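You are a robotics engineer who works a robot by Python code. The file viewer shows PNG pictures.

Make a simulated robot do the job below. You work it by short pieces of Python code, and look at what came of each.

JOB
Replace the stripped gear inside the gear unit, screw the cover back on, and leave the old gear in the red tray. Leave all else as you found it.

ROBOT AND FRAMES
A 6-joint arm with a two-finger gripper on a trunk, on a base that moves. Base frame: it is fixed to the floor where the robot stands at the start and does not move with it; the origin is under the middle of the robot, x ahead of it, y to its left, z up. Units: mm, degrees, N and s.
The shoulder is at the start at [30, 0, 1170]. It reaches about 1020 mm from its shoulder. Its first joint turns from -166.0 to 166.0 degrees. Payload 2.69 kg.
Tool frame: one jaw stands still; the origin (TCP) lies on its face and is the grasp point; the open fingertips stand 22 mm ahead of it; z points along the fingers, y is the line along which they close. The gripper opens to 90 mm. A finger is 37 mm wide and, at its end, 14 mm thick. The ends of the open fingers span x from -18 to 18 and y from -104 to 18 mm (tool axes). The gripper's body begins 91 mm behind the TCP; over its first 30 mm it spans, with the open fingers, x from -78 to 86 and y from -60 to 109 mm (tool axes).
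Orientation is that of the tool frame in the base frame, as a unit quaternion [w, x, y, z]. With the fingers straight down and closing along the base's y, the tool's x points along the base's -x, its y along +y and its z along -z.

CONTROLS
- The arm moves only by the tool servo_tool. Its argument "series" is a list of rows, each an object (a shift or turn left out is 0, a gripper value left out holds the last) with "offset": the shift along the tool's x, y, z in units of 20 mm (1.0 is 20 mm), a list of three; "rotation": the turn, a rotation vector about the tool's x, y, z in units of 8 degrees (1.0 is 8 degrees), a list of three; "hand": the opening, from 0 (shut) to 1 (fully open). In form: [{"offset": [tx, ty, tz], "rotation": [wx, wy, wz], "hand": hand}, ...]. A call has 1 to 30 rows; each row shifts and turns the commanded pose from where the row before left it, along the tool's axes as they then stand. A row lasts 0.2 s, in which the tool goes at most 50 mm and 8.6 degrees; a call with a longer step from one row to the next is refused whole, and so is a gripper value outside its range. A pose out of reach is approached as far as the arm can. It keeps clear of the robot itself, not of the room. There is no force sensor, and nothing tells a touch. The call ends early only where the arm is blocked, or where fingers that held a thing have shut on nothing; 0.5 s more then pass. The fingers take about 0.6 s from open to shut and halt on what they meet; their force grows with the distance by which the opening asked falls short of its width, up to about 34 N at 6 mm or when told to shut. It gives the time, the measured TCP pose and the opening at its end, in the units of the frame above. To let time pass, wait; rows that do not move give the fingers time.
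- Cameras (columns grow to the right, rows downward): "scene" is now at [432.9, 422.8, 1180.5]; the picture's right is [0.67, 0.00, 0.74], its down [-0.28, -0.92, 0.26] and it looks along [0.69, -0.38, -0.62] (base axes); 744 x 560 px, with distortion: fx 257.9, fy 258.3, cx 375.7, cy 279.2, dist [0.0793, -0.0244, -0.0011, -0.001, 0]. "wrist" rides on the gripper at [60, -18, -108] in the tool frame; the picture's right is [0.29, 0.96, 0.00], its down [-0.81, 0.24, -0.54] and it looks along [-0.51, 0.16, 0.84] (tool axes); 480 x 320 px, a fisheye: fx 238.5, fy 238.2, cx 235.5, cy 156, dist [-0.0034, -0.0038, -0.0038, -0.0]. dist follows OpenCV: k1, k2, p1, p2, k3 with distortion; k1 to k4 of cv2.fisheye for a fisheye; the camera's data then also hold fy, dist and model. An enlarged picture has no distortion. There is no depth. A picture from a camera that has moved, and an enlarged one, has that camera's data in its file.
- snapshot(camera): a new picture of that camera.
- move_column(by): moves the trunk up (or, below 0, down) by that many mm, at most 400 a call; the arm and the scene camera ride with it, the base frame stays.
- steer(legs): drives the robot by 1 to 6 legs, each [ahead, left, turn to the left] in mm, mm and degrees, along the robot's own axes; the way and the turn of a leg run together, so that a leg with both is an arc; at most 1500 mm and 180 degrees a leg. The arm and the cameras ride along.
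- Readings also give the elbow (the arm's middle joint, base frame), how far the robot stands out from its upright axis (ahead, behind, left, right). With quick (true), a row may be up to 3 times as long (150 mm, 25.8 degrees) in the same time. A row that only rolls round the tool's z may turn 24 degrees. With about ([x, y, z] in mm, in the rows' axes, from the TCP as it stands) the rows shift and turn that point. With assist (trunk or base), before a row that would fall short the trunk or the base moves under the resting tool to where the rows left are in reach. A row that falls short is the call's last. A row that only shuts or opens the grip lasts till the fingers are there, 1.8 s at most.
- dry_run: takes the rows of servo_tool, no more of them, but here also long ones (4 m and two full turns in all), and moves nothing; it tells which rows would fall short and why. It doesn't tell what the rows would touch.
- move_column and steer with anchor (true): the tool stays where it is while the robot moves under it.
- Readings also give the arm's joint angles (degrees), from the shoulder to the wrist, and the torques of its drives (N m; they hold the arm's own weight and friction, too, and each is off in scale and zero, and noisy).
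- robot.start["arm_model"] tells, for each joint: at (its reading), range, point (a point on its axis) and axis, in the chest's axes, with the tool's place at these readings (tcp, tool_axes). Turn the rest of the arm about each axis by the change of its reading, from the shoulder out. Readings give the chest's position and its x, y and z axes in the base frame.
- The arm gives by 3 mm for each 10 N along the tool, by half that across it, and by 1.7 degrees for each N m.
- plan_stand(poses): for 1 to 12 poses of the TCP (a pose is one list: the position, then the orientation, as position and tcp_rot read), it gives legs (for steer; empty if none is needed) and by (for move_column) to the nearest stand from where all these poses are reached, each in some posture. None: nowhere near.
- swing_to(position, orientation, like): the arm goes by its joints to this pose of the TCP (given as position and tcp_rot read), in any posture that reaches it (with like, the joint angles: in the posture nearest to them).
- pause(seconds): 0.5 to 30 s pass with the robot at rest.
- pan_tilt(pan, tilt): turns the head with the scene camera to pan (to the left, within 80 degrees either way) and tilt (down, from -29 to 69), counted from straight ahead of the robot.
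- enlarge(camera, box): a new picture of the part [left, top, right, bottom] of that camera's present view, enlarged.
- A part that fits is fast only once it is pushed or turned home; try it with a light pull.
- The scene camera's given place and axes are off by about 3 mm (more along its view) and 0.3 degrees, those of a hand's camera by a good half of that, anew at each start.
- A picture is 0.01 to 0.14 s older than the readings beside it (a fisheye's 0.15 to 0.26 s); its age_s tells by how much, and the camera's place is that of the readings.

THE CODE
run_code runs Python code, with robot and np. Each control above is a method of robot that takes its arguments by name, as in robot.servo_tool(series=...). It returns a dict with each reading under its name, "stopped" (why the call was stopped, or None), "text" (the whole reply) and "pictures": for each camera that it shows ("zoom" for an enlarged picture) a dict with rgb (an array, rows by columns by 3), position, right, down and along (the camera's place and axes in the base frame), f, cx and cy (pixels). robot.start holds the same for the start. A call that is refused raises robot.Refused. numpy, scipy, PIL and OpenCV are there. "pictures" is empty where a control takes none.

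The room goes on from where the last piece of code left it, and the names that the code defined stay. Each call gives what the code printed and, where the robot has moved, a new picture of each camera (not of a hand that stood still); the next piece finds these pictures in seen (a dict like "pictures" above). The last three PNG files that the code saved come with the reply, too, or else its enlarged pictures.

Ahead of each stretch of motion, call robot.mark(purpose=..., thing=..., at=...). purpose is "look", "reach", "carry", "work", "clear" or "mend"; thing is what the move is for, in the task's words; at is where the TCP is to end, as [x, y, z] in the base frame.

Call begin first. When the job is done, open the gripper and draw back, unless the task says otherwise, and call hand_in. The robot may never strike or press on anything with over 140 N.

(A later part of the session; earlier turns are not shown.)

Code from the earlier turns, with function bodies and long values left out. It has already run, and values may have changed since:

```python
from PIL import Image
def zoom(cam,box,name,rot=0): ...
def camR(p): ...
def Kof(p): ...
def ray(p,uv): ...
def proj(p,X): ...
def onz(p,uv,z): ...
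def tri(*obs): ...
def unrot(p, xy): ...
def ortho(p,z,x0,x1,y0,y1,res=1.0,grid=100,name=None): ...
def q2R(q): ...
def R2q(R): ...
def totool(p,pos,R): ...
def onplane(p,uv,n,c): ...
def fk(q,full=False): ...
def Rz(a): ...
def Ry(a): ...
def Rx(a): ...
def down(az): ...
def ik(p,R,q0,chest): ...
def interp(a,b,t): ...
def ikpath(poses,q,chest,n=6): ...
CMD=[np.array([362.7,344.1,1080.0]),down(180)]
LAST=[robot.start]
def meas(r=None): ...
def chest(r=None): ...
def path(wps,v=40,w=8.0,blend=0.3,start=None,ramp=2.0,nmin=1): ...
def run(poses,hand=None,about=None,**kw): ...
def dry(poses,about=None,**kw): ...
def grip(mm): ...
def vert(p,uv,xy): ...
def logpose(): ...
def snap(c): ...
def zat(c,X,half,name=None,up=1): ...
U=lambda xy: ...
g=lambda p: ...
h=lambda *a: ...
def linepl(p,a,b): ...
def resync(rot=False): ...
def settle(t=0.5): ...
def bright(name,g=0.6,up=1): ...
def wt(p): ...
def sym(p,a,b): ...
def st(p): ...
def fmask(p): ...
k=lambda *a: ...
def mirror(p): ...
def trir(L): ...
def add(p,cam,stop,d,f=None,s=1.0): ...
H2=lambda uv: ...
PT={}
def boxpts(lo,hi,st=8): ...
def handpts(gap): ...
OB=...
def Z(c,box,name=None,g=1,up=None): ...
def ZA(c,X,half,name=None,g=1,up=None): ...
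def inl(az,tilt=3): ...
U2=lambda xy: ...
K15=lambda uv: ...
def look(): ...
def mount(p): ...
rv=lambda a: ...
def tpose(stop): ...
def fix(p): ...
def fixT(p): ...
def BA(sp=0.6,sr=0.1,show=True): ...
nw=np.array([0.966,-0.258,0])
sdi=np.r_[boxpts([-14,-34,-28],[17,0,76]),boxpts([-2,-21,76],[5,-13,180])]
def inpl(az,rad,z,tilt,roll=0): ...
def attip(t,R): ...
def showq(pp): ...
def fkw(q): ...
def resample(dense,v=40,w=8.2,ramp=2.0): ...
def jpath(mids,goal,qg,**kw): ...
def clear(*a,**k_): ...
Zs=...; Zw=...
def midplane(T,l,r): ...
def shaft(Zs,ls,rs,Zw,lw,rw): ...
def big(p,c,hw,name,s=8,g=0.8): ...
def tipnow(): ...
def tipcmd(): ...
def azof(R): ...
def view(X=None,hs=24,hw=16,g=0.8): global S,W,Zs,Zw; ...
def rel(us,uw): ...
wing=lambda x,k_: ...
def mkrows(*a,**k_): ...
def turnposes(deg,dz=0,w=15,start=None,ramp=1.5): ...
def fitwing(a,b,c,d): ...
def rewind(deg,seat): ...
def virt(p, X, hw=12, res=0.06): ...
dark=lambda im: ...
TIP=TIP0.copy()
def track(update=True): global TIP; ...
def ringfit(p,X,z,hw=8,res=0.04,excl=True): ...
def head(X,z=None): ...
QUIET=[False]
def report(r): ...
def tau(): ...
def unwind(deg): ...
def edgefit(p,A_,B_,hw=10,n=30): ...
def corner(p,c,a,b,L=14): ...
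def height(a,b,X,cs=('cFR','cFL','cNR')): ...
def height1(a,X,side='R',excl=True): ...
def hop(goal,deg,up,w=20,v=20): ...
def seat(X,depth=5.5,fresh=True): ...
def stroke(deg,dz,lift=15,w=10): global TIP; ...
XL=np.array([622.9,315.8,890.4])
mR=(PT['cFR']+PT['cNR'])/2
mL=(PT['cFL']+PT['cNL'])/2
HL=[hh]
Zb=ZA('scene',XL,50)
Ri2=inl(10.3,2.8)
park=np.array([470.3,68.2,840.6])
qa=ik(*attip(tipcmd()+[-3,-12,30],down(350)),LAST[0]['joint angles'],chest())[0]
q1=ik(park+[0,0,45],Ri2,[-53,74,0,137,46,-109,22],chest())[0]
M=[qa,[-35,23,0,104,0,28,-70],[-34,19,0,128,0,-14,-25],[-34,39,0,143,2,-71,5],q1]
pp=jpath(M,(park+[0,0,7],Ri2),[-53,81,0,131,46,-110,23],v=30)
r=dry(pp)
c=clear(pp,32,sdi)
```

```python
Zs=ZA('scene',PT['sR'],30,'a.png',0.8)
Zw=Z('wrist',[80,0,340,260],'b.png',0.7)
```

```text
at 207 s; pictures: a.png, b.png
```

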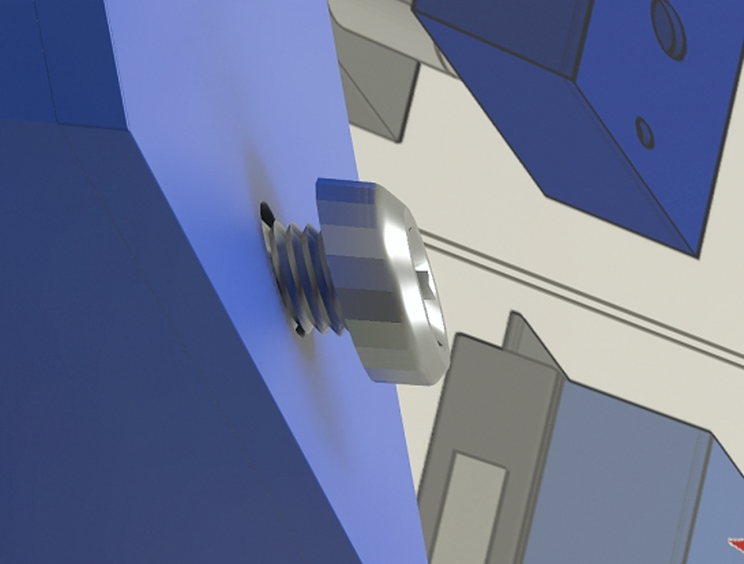

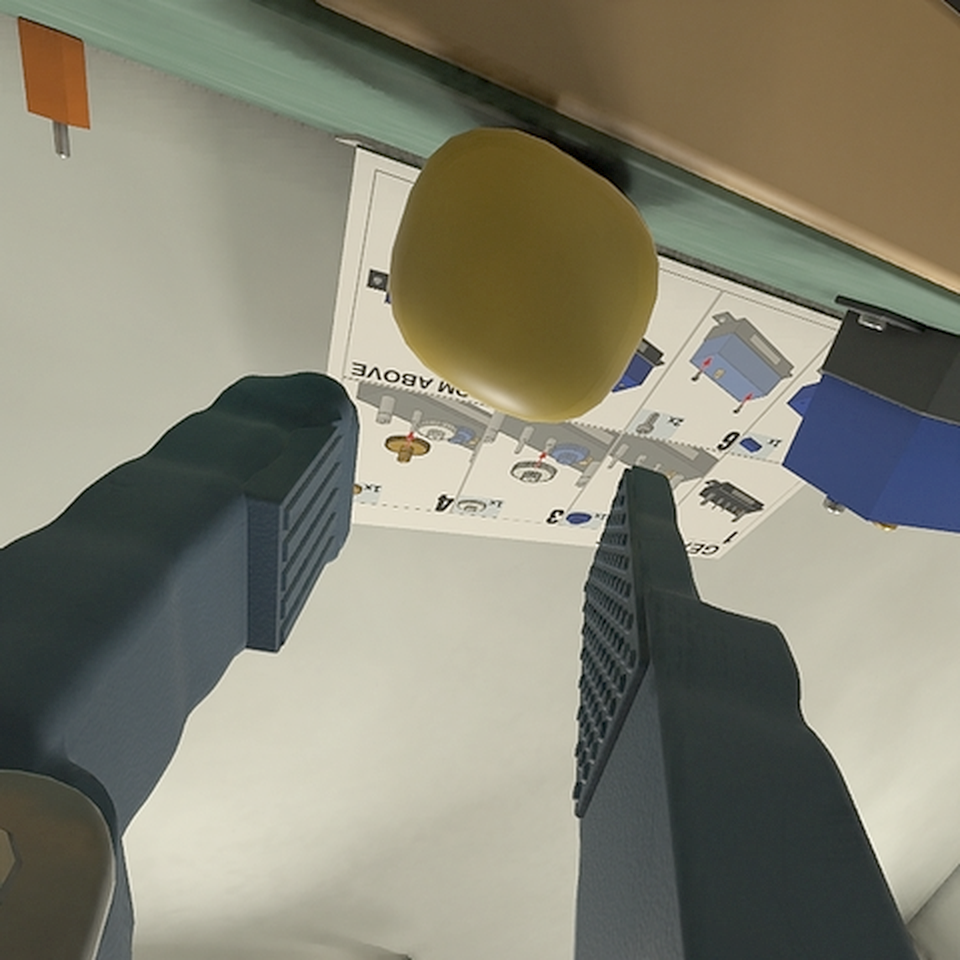

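```python
UC=np.mean([PT[n] for n in('cFR','cNR','cFL','cNL')],0);uL=(mL-mR)/np.linalg.norm(mL-mR);AZU=np.degrees(np.arctan2(uL[1],uL[0]));print(UC,AZU,np.linalg.norm(mL-mR))
OB['unit']=([UC[0],UC[1],859.5],Rz(AZU-90),[28,74,38]);OB['tall']=([499.4,-99.6,894],np.eye(3),[12,12,73]);OB['mid']=([693,-440,872],np.eye(3),[13,13,54])
OB['driver']=([500,58,838],Rz(10),[54,18,17])
Rc_=down(AZU+180);pc=UC-Rc_@[0,-29,-8]
goal=(pc+[0,0,45]+Rc_@[0,3,0],Rc_)
pp=jpath([[-37,46,0,142,6,-62,3],[-38,28,0,125,0,-5,-12]],goal,[-40,48,0,85,0,45,-35],v=35)
print(len(pp));r=dry(pp);c=clear(pp,68);print(np.array([p_ for p_,R_ in pp]))
if min(c.values())>=8 and 'every row' in r['text']:
    robot.mark(purpose="reach",thing="cover",at=list(pc))
    run(pp,hand={3:66/90});settle();S,W=look()
```

```text
[607.83 257.67 886.43] 75.43489689816076 144.10441209502832
16
every row is in reach
clear {'tall': (74, 1), 'short': (313, 3), 'mid': (455, 0), 'unit': (6, 15), 'sheet': (149, 15), 'driver': (9, 0), 'table': (39.6, 1)}
[[ 480.22   75.76  883.58]
 [ 493.03   81.08  885.97]
 [ 503.78   90.2   890.17]
 [ 509.81  101.07  896.58]
 [ 509.7   110.85  903.73]
 [ 503.01  118.9   910.29]
 [ 505.52  135.18  926.87]
 [ 516.11  154.12  953.37]
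 [ 527.35  169.95  981.74]
 [ 535.16  181.56  996.07]
 [ 542.76  194.48 1002.71]
 [ 552.    210.93 1003.51]
 [ 562.48  230.71  991.71]
 [ 571.34  249.62  964.85]
 [ 575.74  261.55  936.57]
 [ 576.87  265.71  923.47]]
at 207 s; pictures: scene, wrist
```

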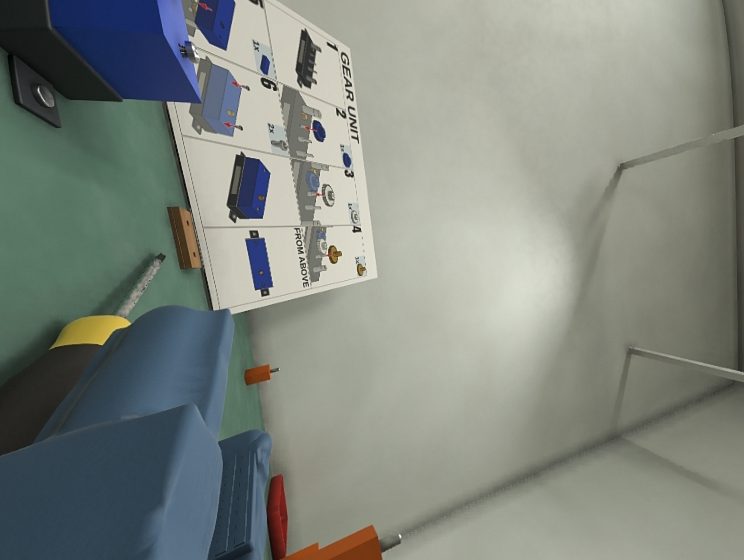

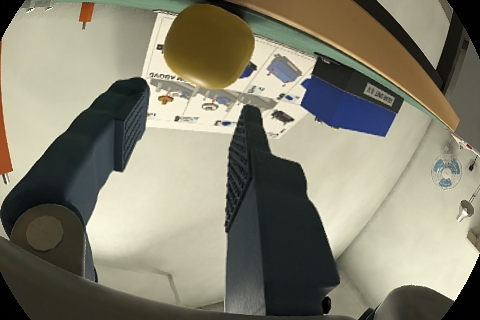

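```python
pp=jpath([[-37,44,0,141,6,-58,3],[-38,35,0,121,0,-2,-12]],goal,[-40,48,0,85,0,45,-35],v=35)
print(len(pp));r=dry(pp);c=clear(pp,68);print(np.array([p_ for p_,R_ in pp])[:,2])
if min(c.values())>=5 and 'every row' in r['text']:
    robot.mark(purpose="reach",thing="cover",at=list(pc))
    run(pp,hand={3:66/90});settle();S,W=look()
    Zw=Z('wrist',[80,0,340,260],'b.png',0.8);Zs=Z('scene',[60,240,400,498],'a.png')
```

```text
16
every row is in reach
clear {'tall': (76, 0), 'short': (311, 3), 'mid': (457, 0), 'unit': (6, 15), 'sheet': (149, 15), 'driver': (14, 0), 'table': (44.5, 0)}
[887.69 899.22 911.23 919.35 921.19 916.9  910.9  910.81 918.51 932.91 945.92 954.15 956.69 950.32 933.35 923.47]
t 210.2 stopped None pos [576.5 263.7 924.5] dpos [-0.37 -2.01  1.03] drot [-0.07  0.09  0.18] gap 66.2
  q [-41.6, 51.5, 0.0, 81.6, -0.1, 46.7, -33.7] tau [1.43, -28.87, -0.98, -10.56, 0.21, -0.11, -0.4] chest [69.1, -164.4, 1169.9]
t 210.7 stopped None pos [576.6 263.6 924.2] dpos [-0.27 -2.11  0.73] drot [ 0.   -0.    0.02] gap 66.2
  q [-41.5, 51.5, 0.0, 81.7, -0.1, 46.6, -33.6] tau [1.7, -29.02, -0.84, -10.28, 0.13, -0.03, -0.37] chest [69.0, -164.4, 1169.9]
stop 45
at 211 s; pictures: scene, wrist, b.png, a.png
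```

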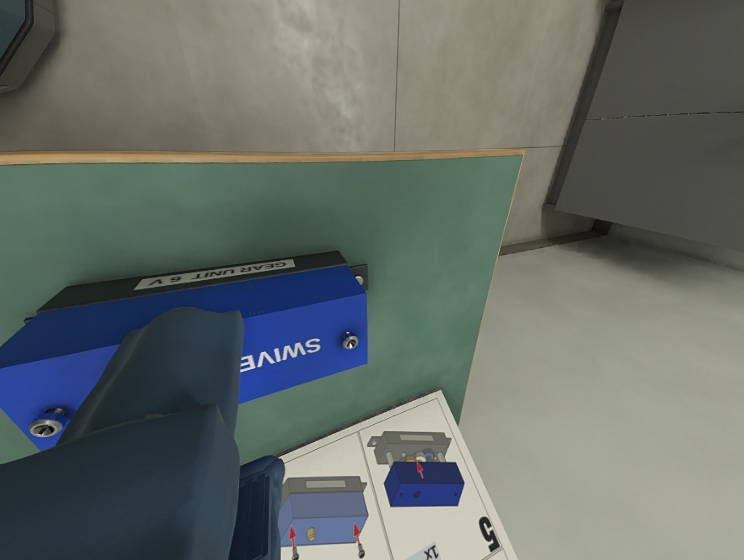

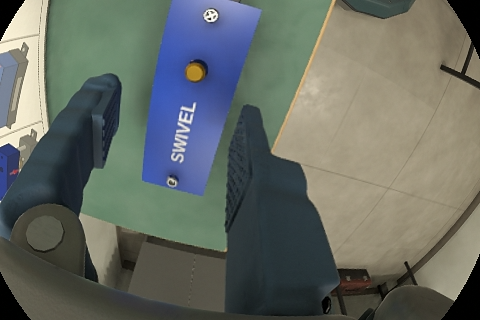

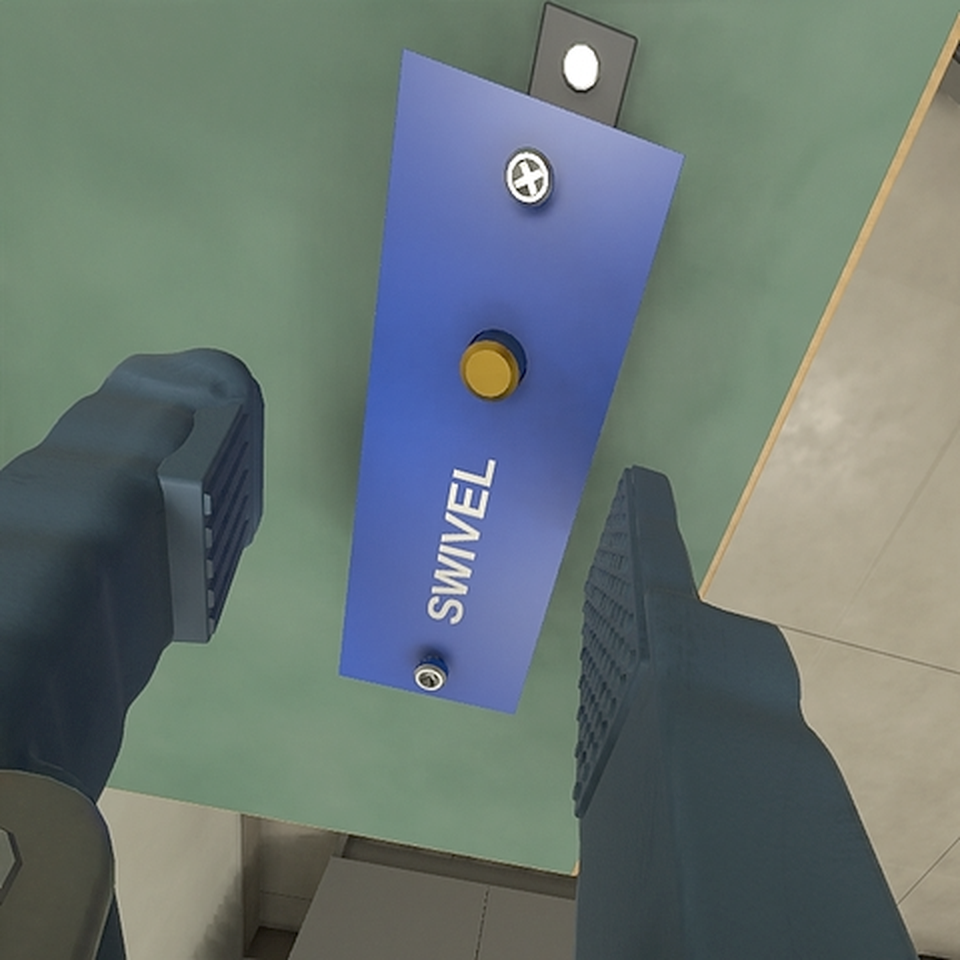

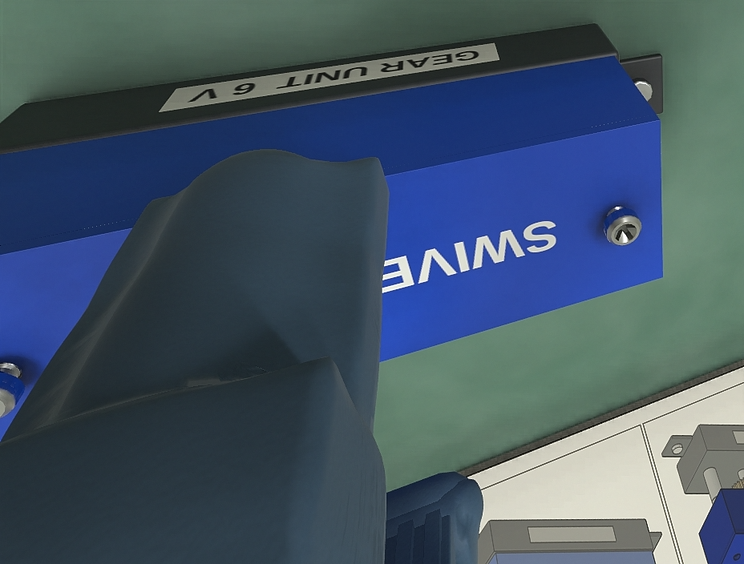

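```python
Ts,Tw=fixT(Zs),fixT(Zw)
a=tri((Ts,(661,120)),(Tw,H2((516,714))));b=tri((Ts,(663,276)),(Tw,H2((339,675))));print(a,b,'left head',tri((Ts,(625,235)),(Tw,H2((429,680)))))
zc=(a[0][2]+b[0][2])/2
Cc=onplane(Tw,H2([(516,714),(339,675),(403,49),(685,156)]),[0,0,1],zc);print(Cc)
print('cover bottom',onplane(Ts,(615,57),[0,1,0],Cc[0,1]))
ynear=(Cc[0,1]+Cc[3,1])/2;xm=Cc[:,0].mean()
resync()
p0=CMD[0].copy()
run(path([(p0+Rc_@[xm,ynear+3,zc-12],Rc_),(p0+Rc_@[xm,ynear+1.2,zc+8],Rc_)],v=12));settle();S,W=look()
Zw=Z('wrist',[80,0,340,260],'b.png',0.8)
```

```text
(array([-73.99,  -5.02,  36.91]), array([0.15, 0.15])) (array([-74.24, -57.32,  37.6 ]), array([0.2, 0.2])) left head (array([-61.73, -31.25,  29.74]), array([0.11, 0.11]))
[[-74.14  -4.92  37.26]
 [-74.16 -57.35  37.26]
 [ 70.16 -56.86  37.26]
 [ 70.    -4.81  37.26]]
cover bottom [-73.83  -4.92  75.32]
t 212.7 stopped None pos [581.5 266.6 878.6] dpos [ 0.84  1.95 -0.34] drot [0.   0.   0.02] gap 66.2
  q [-41.4, 56.3, 0.0, 80.0, -0.1, 43.5, -33.7] tau [0.45, -29.73, -0.79, -9.31, 0.15, 0.07, -0.31] chest [69.2, -164.3, 1169.9]
t 213.2 stopped None pos [581.1 266.9 879. ] dpos [0.44 2.25 0.06] drot [0.   0.   0.02] gap 66.2
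  q [-41.5, 56.2, 0.0, 80.0, -0.1, 43.5, -33.7] tau [1.11, -30.02, -0.04, -10.31, 0.15, -0.05, -0.42] chest [69.1, -164.3, 1169.8]
stop 46
at 213 s; pictures: scene, wrist, b.png
```

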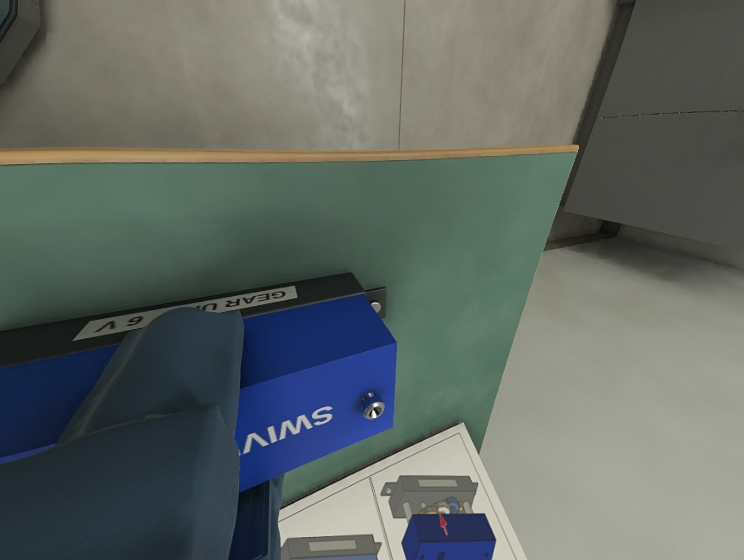

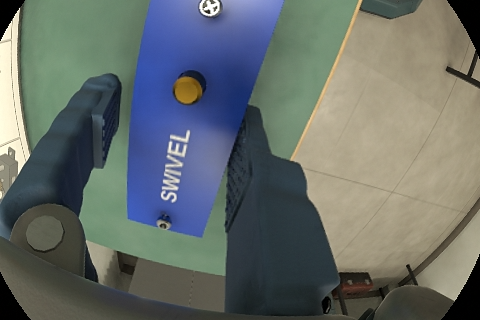

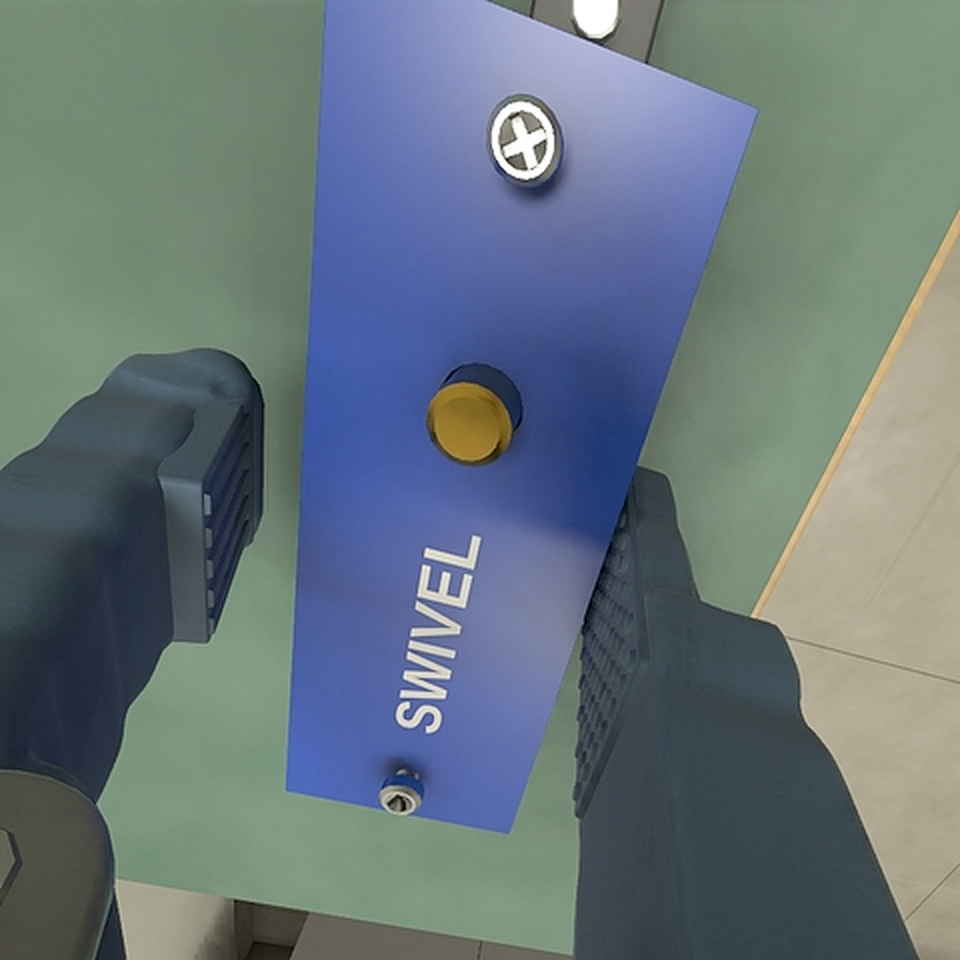

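```python
print(onplane(fixT(Zw),H2([(510,834),(286,790),(759,110)]),[0,0,1],-8))
grip(0);settle();S,W=look();COV0=(meas(),S,W,Z('wrist',[80,0,340,260]),Z('scene',[260,240,460,392]),Z('scene',[20,250,220,402]))
robot.mark(purpose="carry",thing="cover",at=[640,-48,852])
run(path([(CMD[0]+[0,0,10],Rc_)],v=3));settle();S,W=look()
Zw=Z('wrist',[80,0,340,260],'b.png',0.8);Zs=Z('scene',[240,240,500,437],'a.png',0.8)
```

```text
[[-70.39  -1.88  -8.  ]
 [-69.93 -53.9   -8.  ]
 [ 73.51  -1.64  -8.  ]]
t 214.2 stopped None pos [582.7 265.  878.9] dpos [ 2.04  0.35 -0.04] drot [ 0.07 -0.09  0.18] gap 51.6
  q [-41.5, 56.2, 0.0, 79.9, -0.2, 43.6, -33.7] tau [-1.79, -28.5, -0.6, -9.35, 0.57, 0.73, -0.28] chest [69.5, -164.7, 1169.9]
t 214.7 stopped None pos [582.8 265.4 878.9] dpos [ 2.14  0.75 -0.04] drot [-0.02 -0.16  0.18] gap 51.6
  q [-41.5, 56.2, 0.0, 79.9, -0.3, 43.5, -33.6] tau [-1.67, -27.85, -0.45, -8.96, 0.68, 0.8, -0.13] chest [69.6, -164.6, 1169.9]
stop 47
t 215.9 stopped None pos [581.3 266.3 883.8] dpos [ 0.64  1.65 -5.14] drot [-0.81  0.68  0.18] gap 51.6
  q [-41.5, 56.1, 0.0, 79.1, -0.2, 45.6, -33.5] tau [-1.26, -34.97, -0.79, -12.02, 0.58, -0.16, -0.35] chest [70.7, -163.6, 1169.6]
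t 216.4 stopped None pos [581.3 266.3 883.9] dpos [ 0.64  1.65 -5.04] drot [-0.81  0.68  0.18] gap 51.6
  q [-41.5, 56.1, 0.0, 79.1, -0.3, 45.6, -33.5] tau [-0.49, -35.73, -0.58, -12.17, 0.73, 0.31, -0.44] chest [70.8, -163.6, 1169.7]
stop 48
at 216 s; pictures: scene, wrist, b.png, a.png
```

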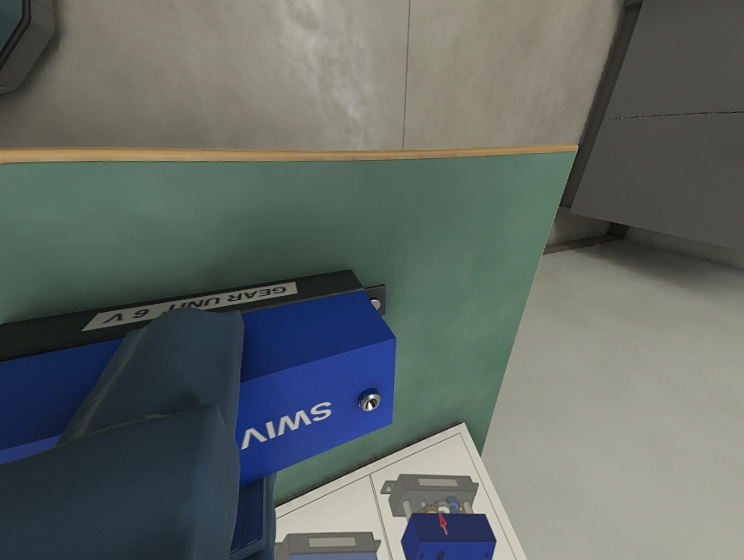

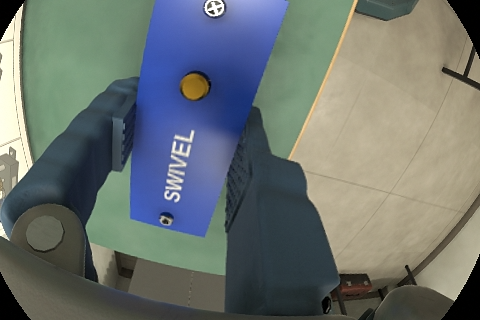

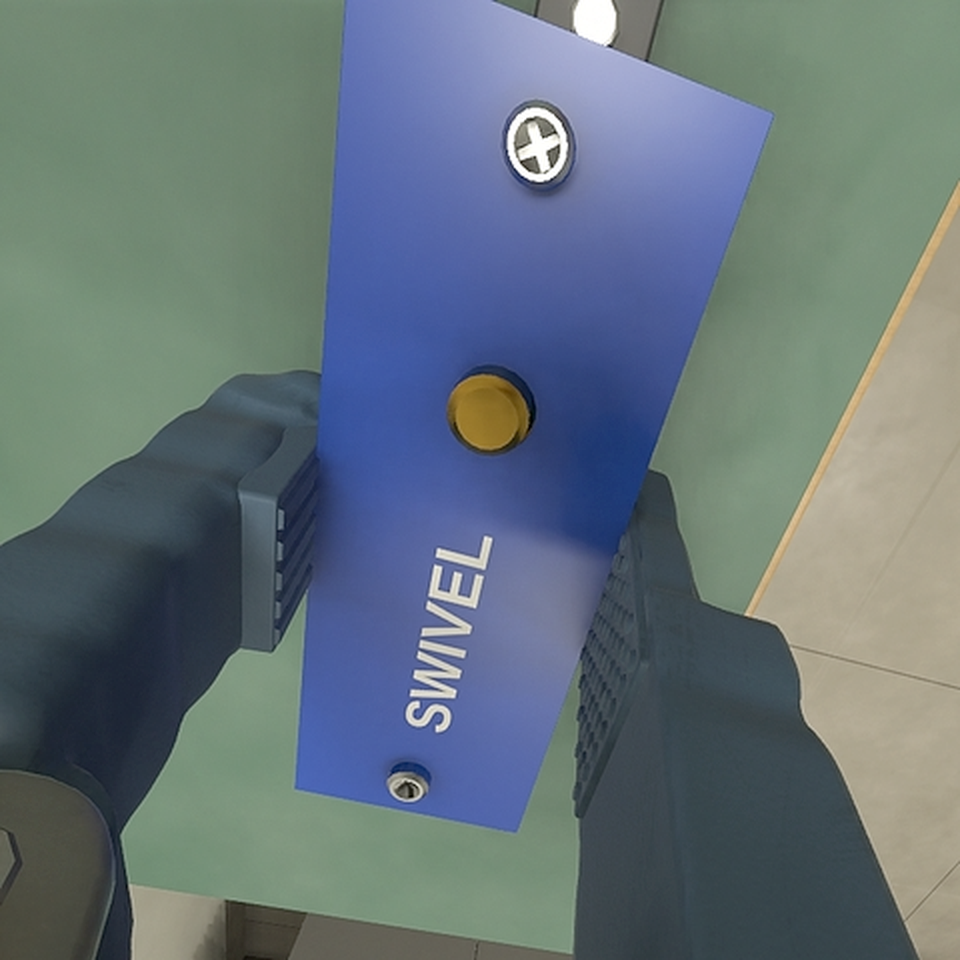

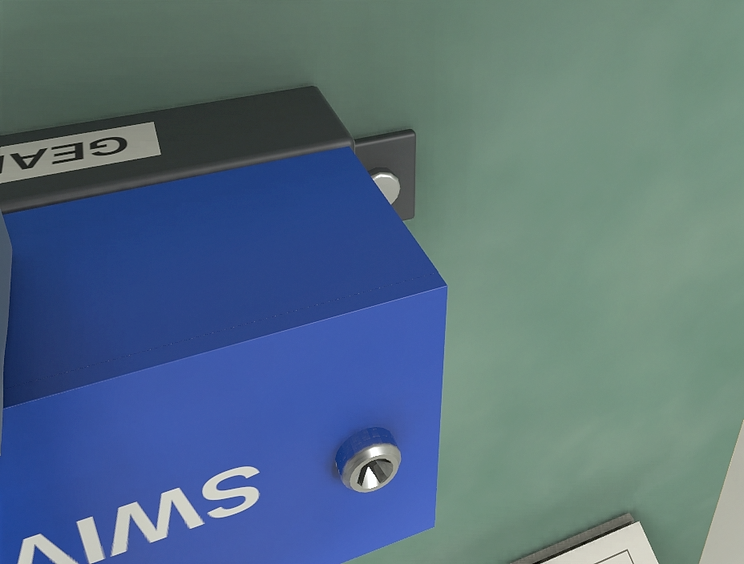

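```python
def headT(a,b,X):
    ra,rb=ringfit(a,X,X[2],excl=False),ringfit(b,X,X[2],excl=False);return tri((fix(a),ra[1]),(fix(b),rb[1]))
Zl=ZA('wrist',XL,40,'c.png',0.8);Zls=ZA('scene',XL,24,'a.png',0.8)
print('before',headT(COV0[4],COV0[3],XL),'now',headT(Zls,Zl,XL))
print('corner now',tri((fix(Zs),(448,286)),(fix(Zw),H2((517,832)))),tri((fix(Zs),(435,527)),(fix(Zw),H2((294,788)))))
print('lug now',onz(fix(Zs),(415,129),824.5),'label',onplane(fix(Zs),(154,122),nw,nw@(UC)-28))
Image.fromarray(COV0[1]['rgb']).crop((300,270,420,440)).resize((840,1190),Image.BICUBIC).save('b.png')
```

```text
before (array([625.93, 320.64, 888.32]), array([0.08, 0.08])) now (array([622.25, 315.93, 893.84]), array([0.17, 0.17]))
corner now (array([599.1 , 334.5 , 889.75]), array([0.05, 0.05])) (array([649.8 , 321.46, 888.94]), array([0.09, 0.09]))
lug now [617.97 353.19 824.5 ] label [591.03 303.29 826.98]
at 216 s; pictures: c.png, a.png, b.png
```

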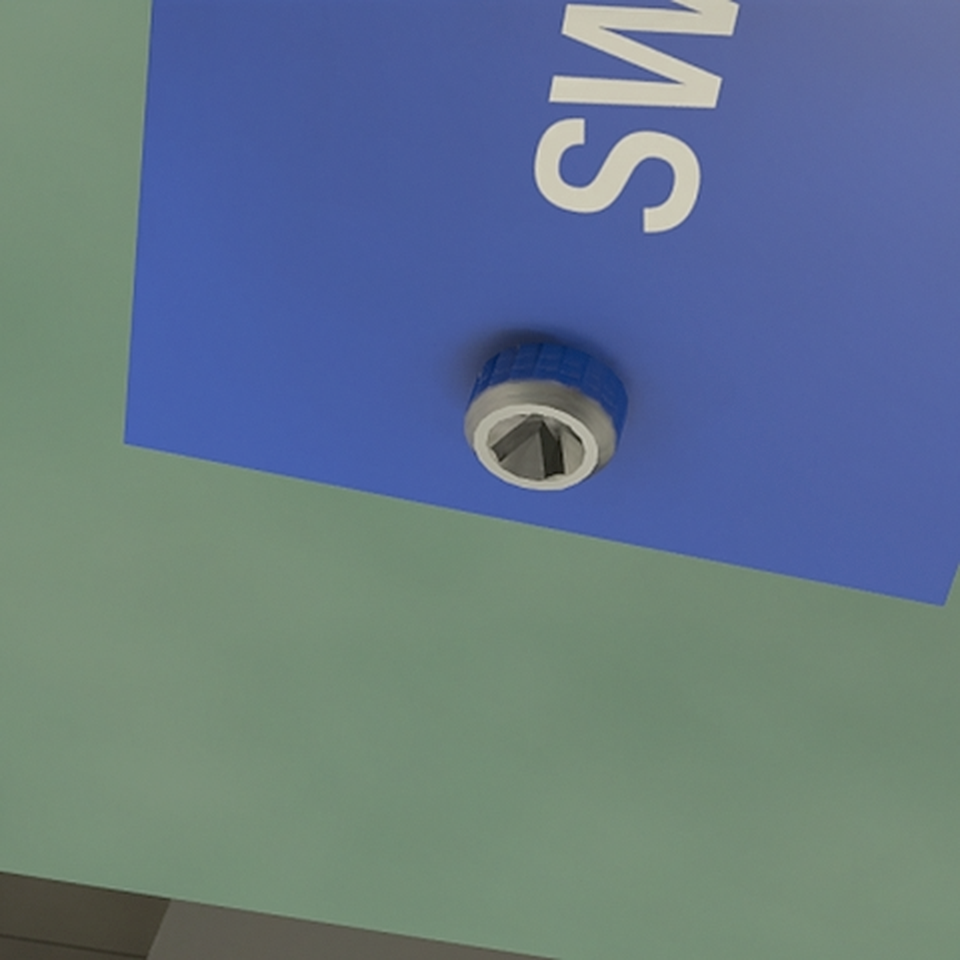

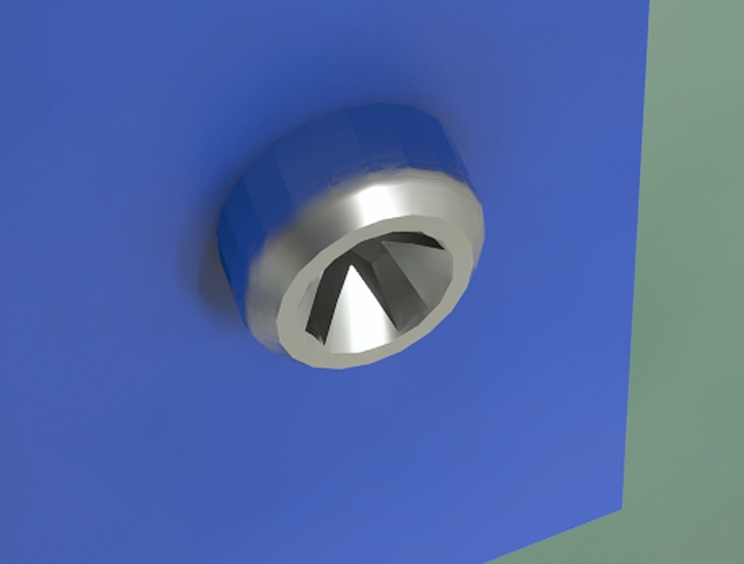

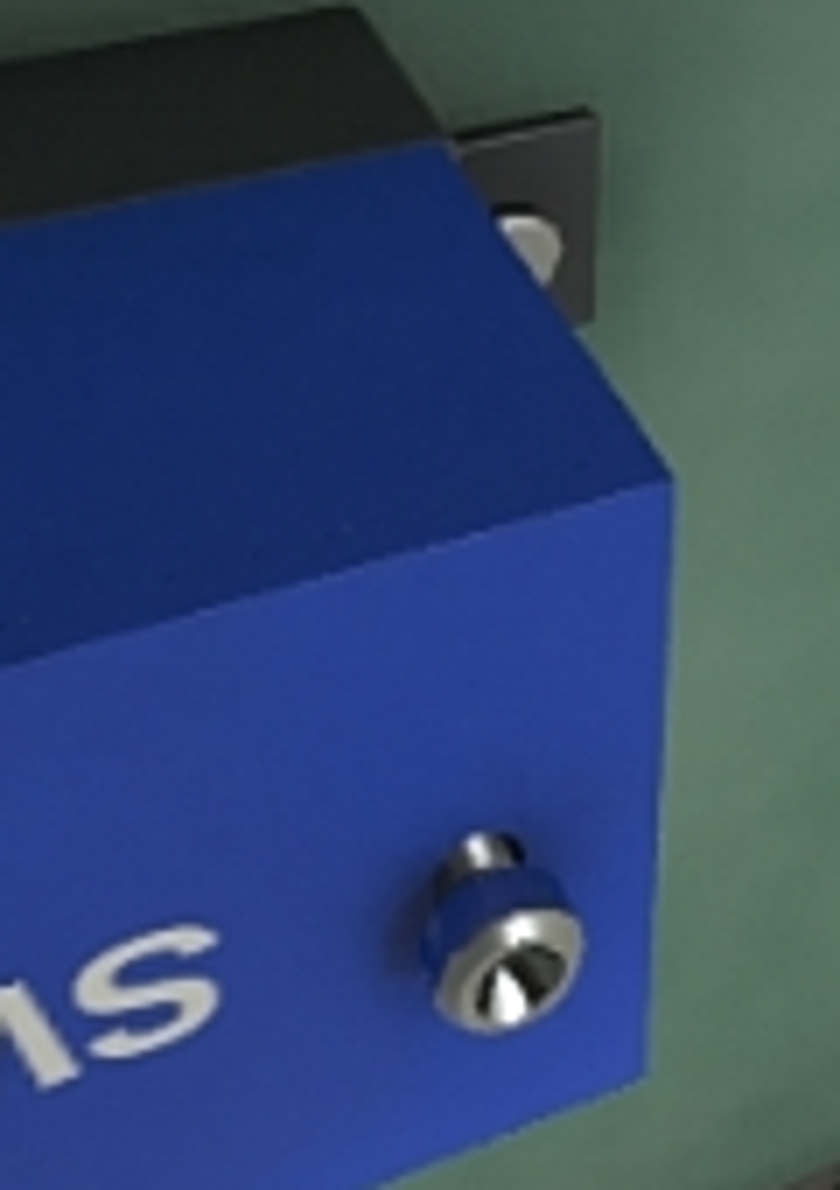

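```python
run(path([(CMD[0]+Rc_@[0,-2.0,0],Rc_)],v=1));settle();S,W=look()
Zs=Z('scene',[240,240,500,437],'a.png',0.8)
```

```text
t 217.2 stopped None pos [582.1 265.2 883.8] dpos [-0.49  1.05 -5.14] drot [-1.11  0.88  0.18] gap 51.6
  q [-41.5, 56.2, 0.0, 78.8, -0.4, 46.1, -33.6] tau [1.92, -37.75, -0.1, -14.73, 0.09, -0.47, -0.38] chest [70.2, -163.3, 1169.7]
t 217.7 stopped None pos [582.1 265.3 884.5] dpos [-0.49  1.15 -4.44] drot [-1.04  0.79  0.35] gap 51.3
  q [-41.5, 56.2, 0.0, 78.8, -0.3, 46.0, -33.8] tau [2.2, -39.02, -0.34, -14.44, 0.15, -1.26, -0.27] chest [69.2, -163.9, 1169.5]
stop 49
at 218 s; pictures: scene, wrist, a.png
```

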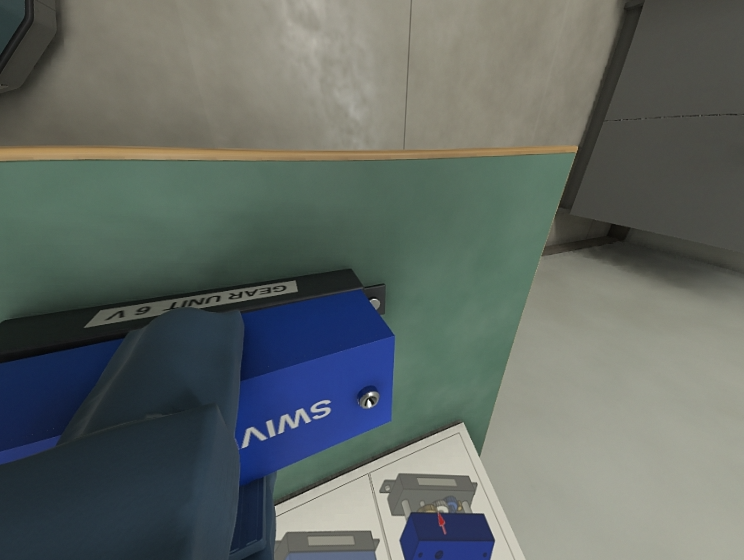

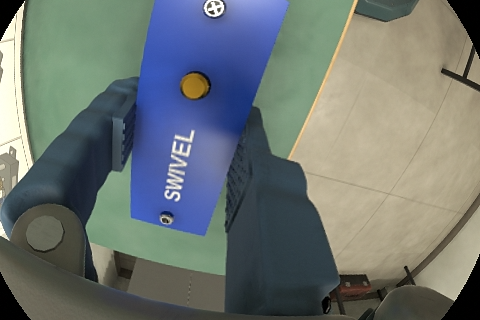

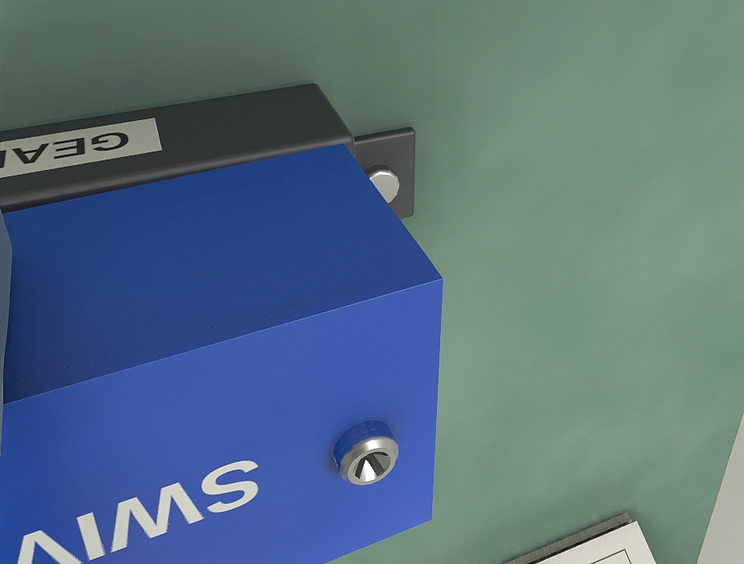

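```python
robot.mark(purpose="mend",thing="cover: set back, left screw still holds",at=list(COV0[0][0]))
run(path([(CMD[0]+[0,0,-10],Rc_)],v=5))
grip(64)
Ri=inl(10.3,3.1);pre=np.array([470.0,77,880])
qa=ik(CMD[0]+Rc_@[0,4,-45],Rc_,LAST[0]['joint angles'],chest())[0]
pp=jpath([qa,[-38,35,0,121,0,-2,-12],[-37,44,0,141,6,-58,3]],(pre,Ri),[-54,75,0,135,48,-109,22],v=35)
print(len(pp));r=dry(pp);c=clear(pp[3:],64);print(np.array([p_ for p_,R_ in pp])[:6])
if min(c.values())>=5 and 'every row' in r['text']:
    robot.mark(purpose="mend",thing="screwdriver",at=[469,70,839])
    run(pp,hand={6:50/90});settle();S,W=look()
    Zw=Z('wrist',[80,0,340,260],'b.png',0.7);Zs=Z('scene',[120,195,320,347],'a.png')
```

```text
t 218.8 stopped None pos [586.1 266.7 881.8] dpos [3.51 2.55 2.86] drot [ 0.21 -0.27 -0.23] gap 51.3
  q [-41.4, 56.3, 0.0, 79.4, -0.2, 43.9, -33.6] tau [-0.06, -30.31, -0.45, -12.35, 0.33, -1.25, -0.46] chest [69.3, -164.8, 1169.8]
t 219.4 stopped None pos [583.8 267.1 881.2] dpos [1.21 2.95 2.26] drot [ 0.35 -0.45 -0.23] gap 64.4
  q [-41.4, 56.3, 0.0, 79.5, -0.2, 43.6, -33.5] tau [3.07, -30.23, -0.46, -9.94, -0.07, -0.15, -0.35] chest [68.9, -165.1, 1169.1]
17
every row is in reach
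clear {'tall': (82, 13), 'short': (315, 9), 'mid': (464, 12), 'unit': (29, 3), 'sheet': (179, 0), 'driver': (6, 13), 'table': (39.1, 13)}
[[581.56 264.78 892.77]
 [578.75 265.17 923.87]
 [576.06 258.32 957.37]
 [568.21 238.11 967.54]
 [558.05 216.47 961.13]
 [545.91 195.35 950.08]]
t 223.9 stopped None pos [471.1  79.  879.3] dpos [ 1.09  1.99 -0.7 ] drot [-0.32  0.29 -0.15] gap 50.4
  q [-54.8, 75.0, 0.0, 135.6, 47.8, -108.3, 22.1] tau [1.7, -21.11, -0.38, 1.39, 0.62, -1.69, -0.32] chest [67.9, -164.5, 1169.7]
t 224.4 stopped None pos [471.1  78.9 879.4] dpos [ 1.09  1.89 -0.6 ] drot [-0.23  0.3   0.09] gap 50.4
  q [-54.8, 75.0, 0.0, 135.6, 47.8, -108.3, 22.1] tau [1.68, -21.31, -0.89, 1.64, 0.67, -1.51, -0.36] chest [67.9, -164.5, 1169.8]
stop 50
at 224 s; pictures: scene, wrist, b.png, a.png
```

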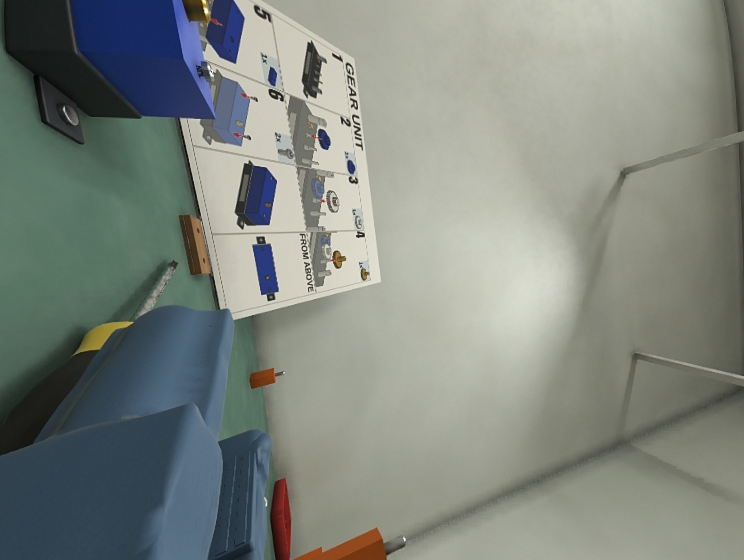

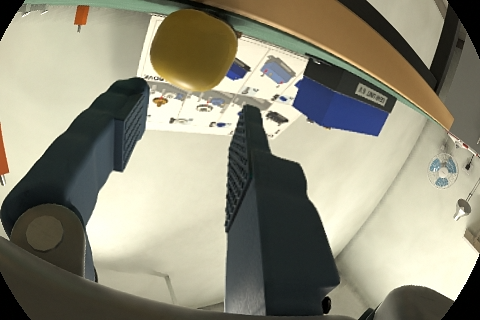

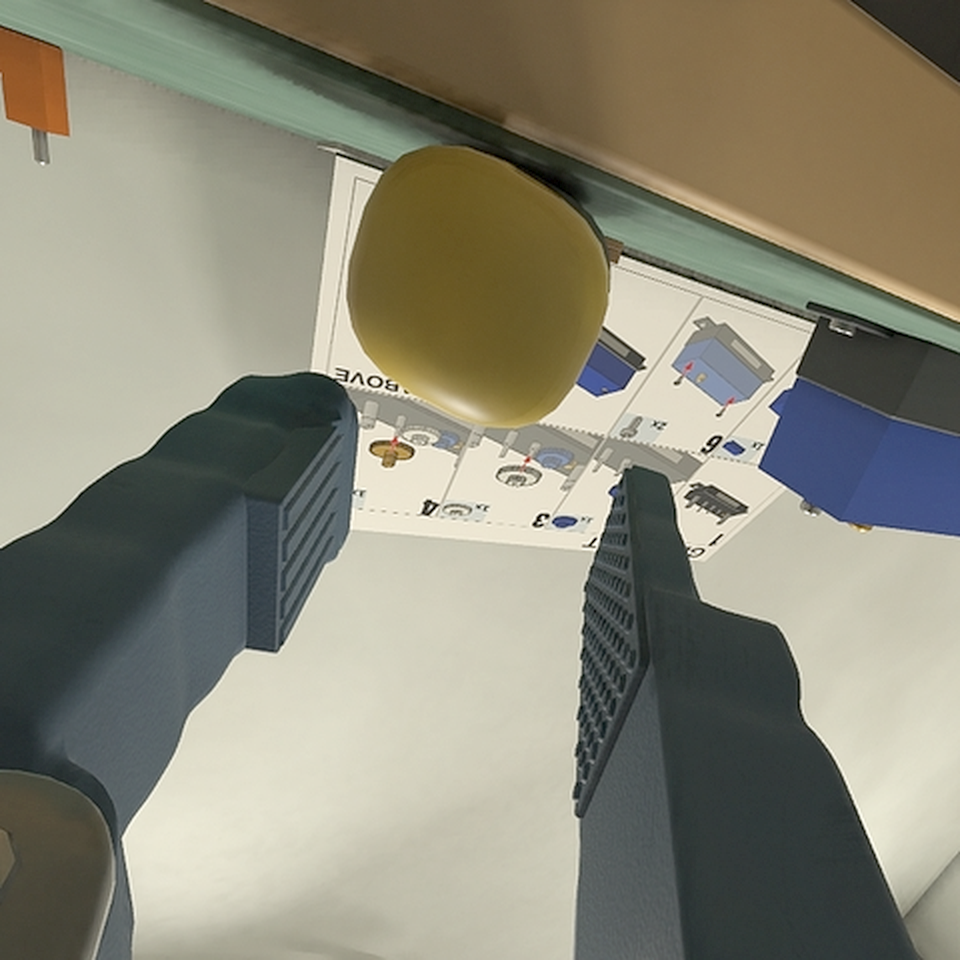

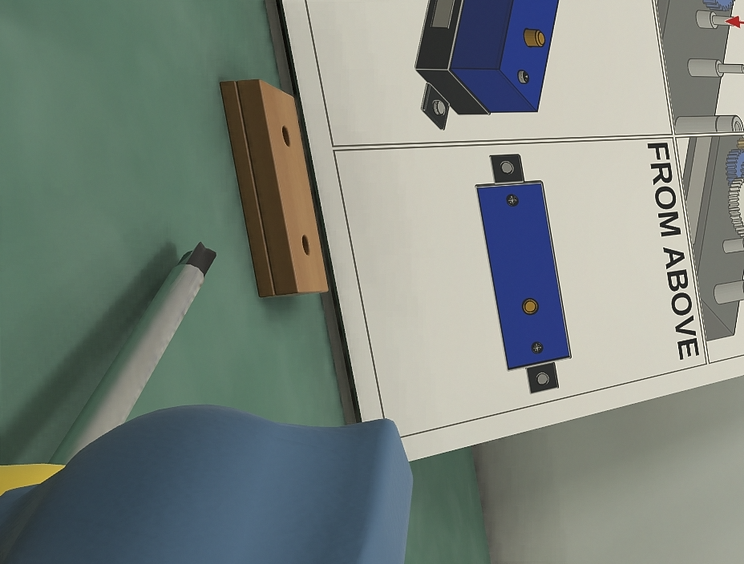

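```python
resync();Ri=inl(11.0,3.0);p0=CMD[0].copy();R0=CMD[1]
run(path([(p0+R0@[20,-9,-1.5],Ri),(p0+R0@[40,-12,-1.5],Ri)],v=12))
grip(0);settle();S,W=look();GRASP3=meas()
Zw=Z('wrist',[110,50,290,230],'b.png',0.6)
```

```text
t 225.7 stopped None pos [470.3  67.9 839.2] dpos [ 0.66  1.46 -0.34] drot [-0.18 -0.33 -0.27] gap 50.4
  q [-53.2, 82.1, 0.0, 131.1, 46.6, -111.4, 23.4] tau [1.2, -21.85, -0.95, 1.85, 0.73, -1.65, -0.35] chest [68.0, -164.5, 1169.7]
t 226.5 stopped None pos [470.3  67.9 839.1] dpos [ 0.66  1.46 -0.44] drot [-0.52 -0.04 -0.11] gap 32.5
  q [-53.3, 82.0, 0.0, 131.1, 46.7, -111.1, 23.1] tau [-0.07, -21.23, -0.41, 1.42, 0.16, -1.17, -0.36] chest [67.8, -164.9, 1169.8]
t 227.0 stopped None pos [470.2  67.7 839.2] dpos [ 0.56  1.26 -0.34] drot [-0.1  -0.08  0.3 ] gap 32.5
  q [-52.8, 82.1, 0.0, 131.3, 45.8, -111.7, 23.3] tau [2.07, -20.65, -0.58, 1.4, 0.37, -1.02, -0.32] chest [67.9, -164.7, 1169.8]
stop 51
at 227 s; pictures: scene, wrist, b.png
```

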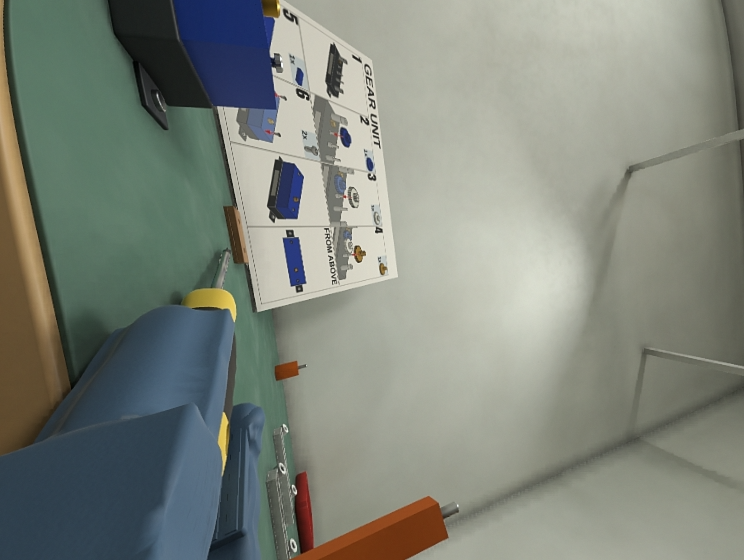

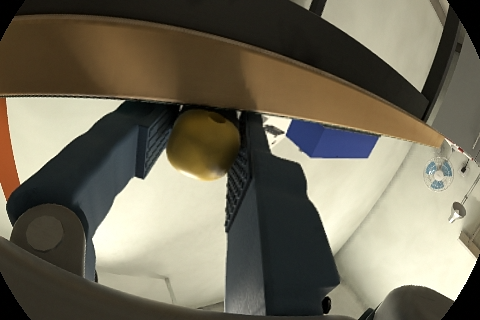

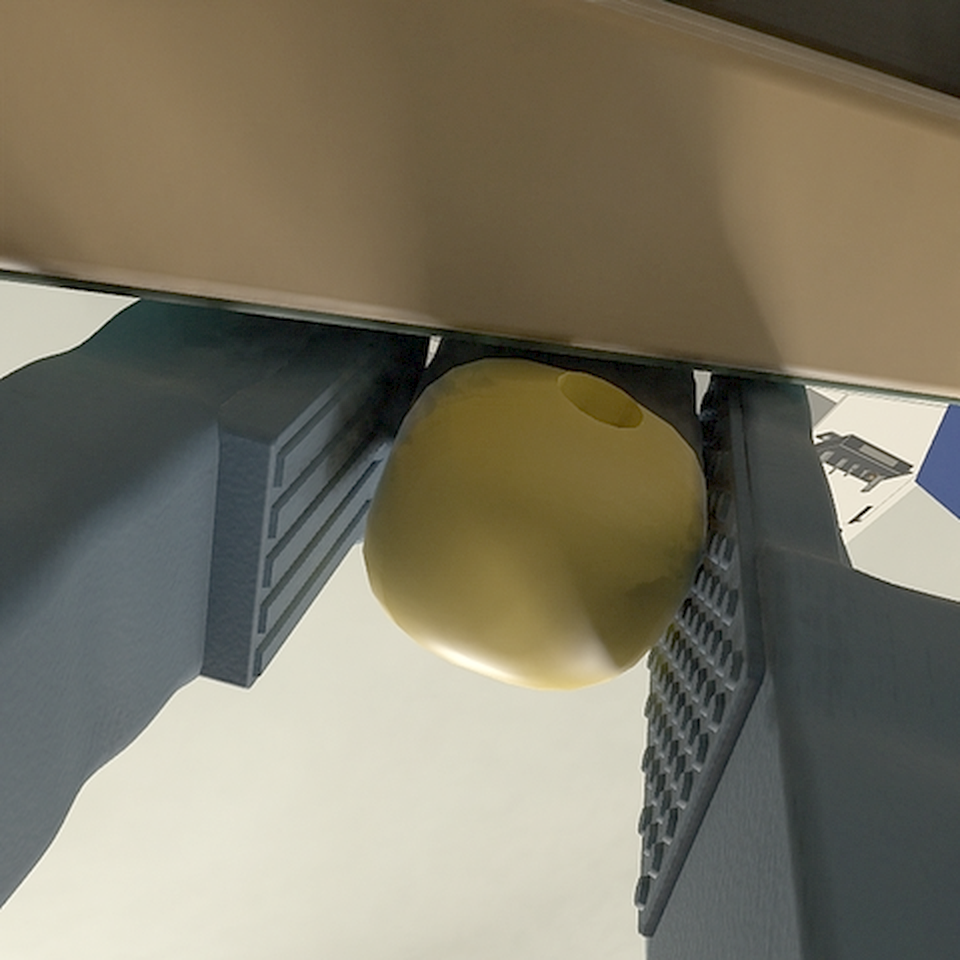

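```python
TIP=np.array([4.5,-18.5,179.]);XL=np.array([622.9,315.8,893.3])
q1=ik(CMD[0]+[0,0,40],Ri,LAST[0]['joint angles'],chest())[0]
goal=attip(XL+[0,0,14],down(130))
pp=jpath([q1,[-35,39,0,143,2,-71,15],[-37,21,0,125,0,-14,35],[-39.5,29,0,93,0,38,62]],goal,[-41,50,0,57,0,72,92],v=32)
print(len(pp));r=dry(pp);c=clear(pp,32,sdi,skip=['driver']);print(np.array([p_+R_@TIP for p_,R_ in pp])[:,2])
if c['unit']>=8 and c['sheet']>30 and 'every row' in r['text']:
    robot.mark(purpose="mend",thing="left cover screw: unscrew the rest",at=list(attip(XL,down(130))[0]))
    run(pp);settle();view()
    ortho(fix(Zs),XL[2],XL[0]-10,XL[0]+10,XL[1]-10,XL[1]+10,0.03,grid=5,name='b.png')
```

```text
22
every row is in reach
clear {'tall': (85, 0), 'short': (284, 0), 'mid': (474, 0), 'unit': (9, 21), 'sheet': (100, 0), 'table': (8.9, 0)}
[837.56 864.99 892.53 908.47 915.75 921.04 926.14 928.36 938.27 950.46 960.32 954.57 942.69 935.06 932.57 936.29 947.34 953.52 950.97 937.72 917.2  907.3 ]
t 231.9 stopped None pos [ 638.7  328.4 1085.6] dpos [-1.28  4.14 -0.7 ] drot [-0.41 -0.06  0.05] gap 32.1
  q [-42.1, 55.1, 0.0, 47.3, -0.3, 77.4, 92.4] tau [1.21, -31.39, -0.27, -12.75, 0.24, 0.14, -0.33] chest [68.1, -164.0, 1169.9]
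t 232.4 stopped None pos [ 639.1  327.3 1084.9] dpos [-0.88  3.04 -1.4 ] drot [-0.3  -0.11  0.05] gap 32.1
  q [-42.1, 55.2, 0.0, 47.3, -0.2, 77.4, 92.4] tau [1.08, -32.63, -0.64, -12.48, 0.2, 0.0, -0.48] chest [68.2, -164.0, 1169.8]
stop 52
tip read [622.39 317.89 905.91] cmd [622.92 315.82 907.3 ] az 130.0
at 232 s; pictures: scene, wrist, a.png, b.png
```

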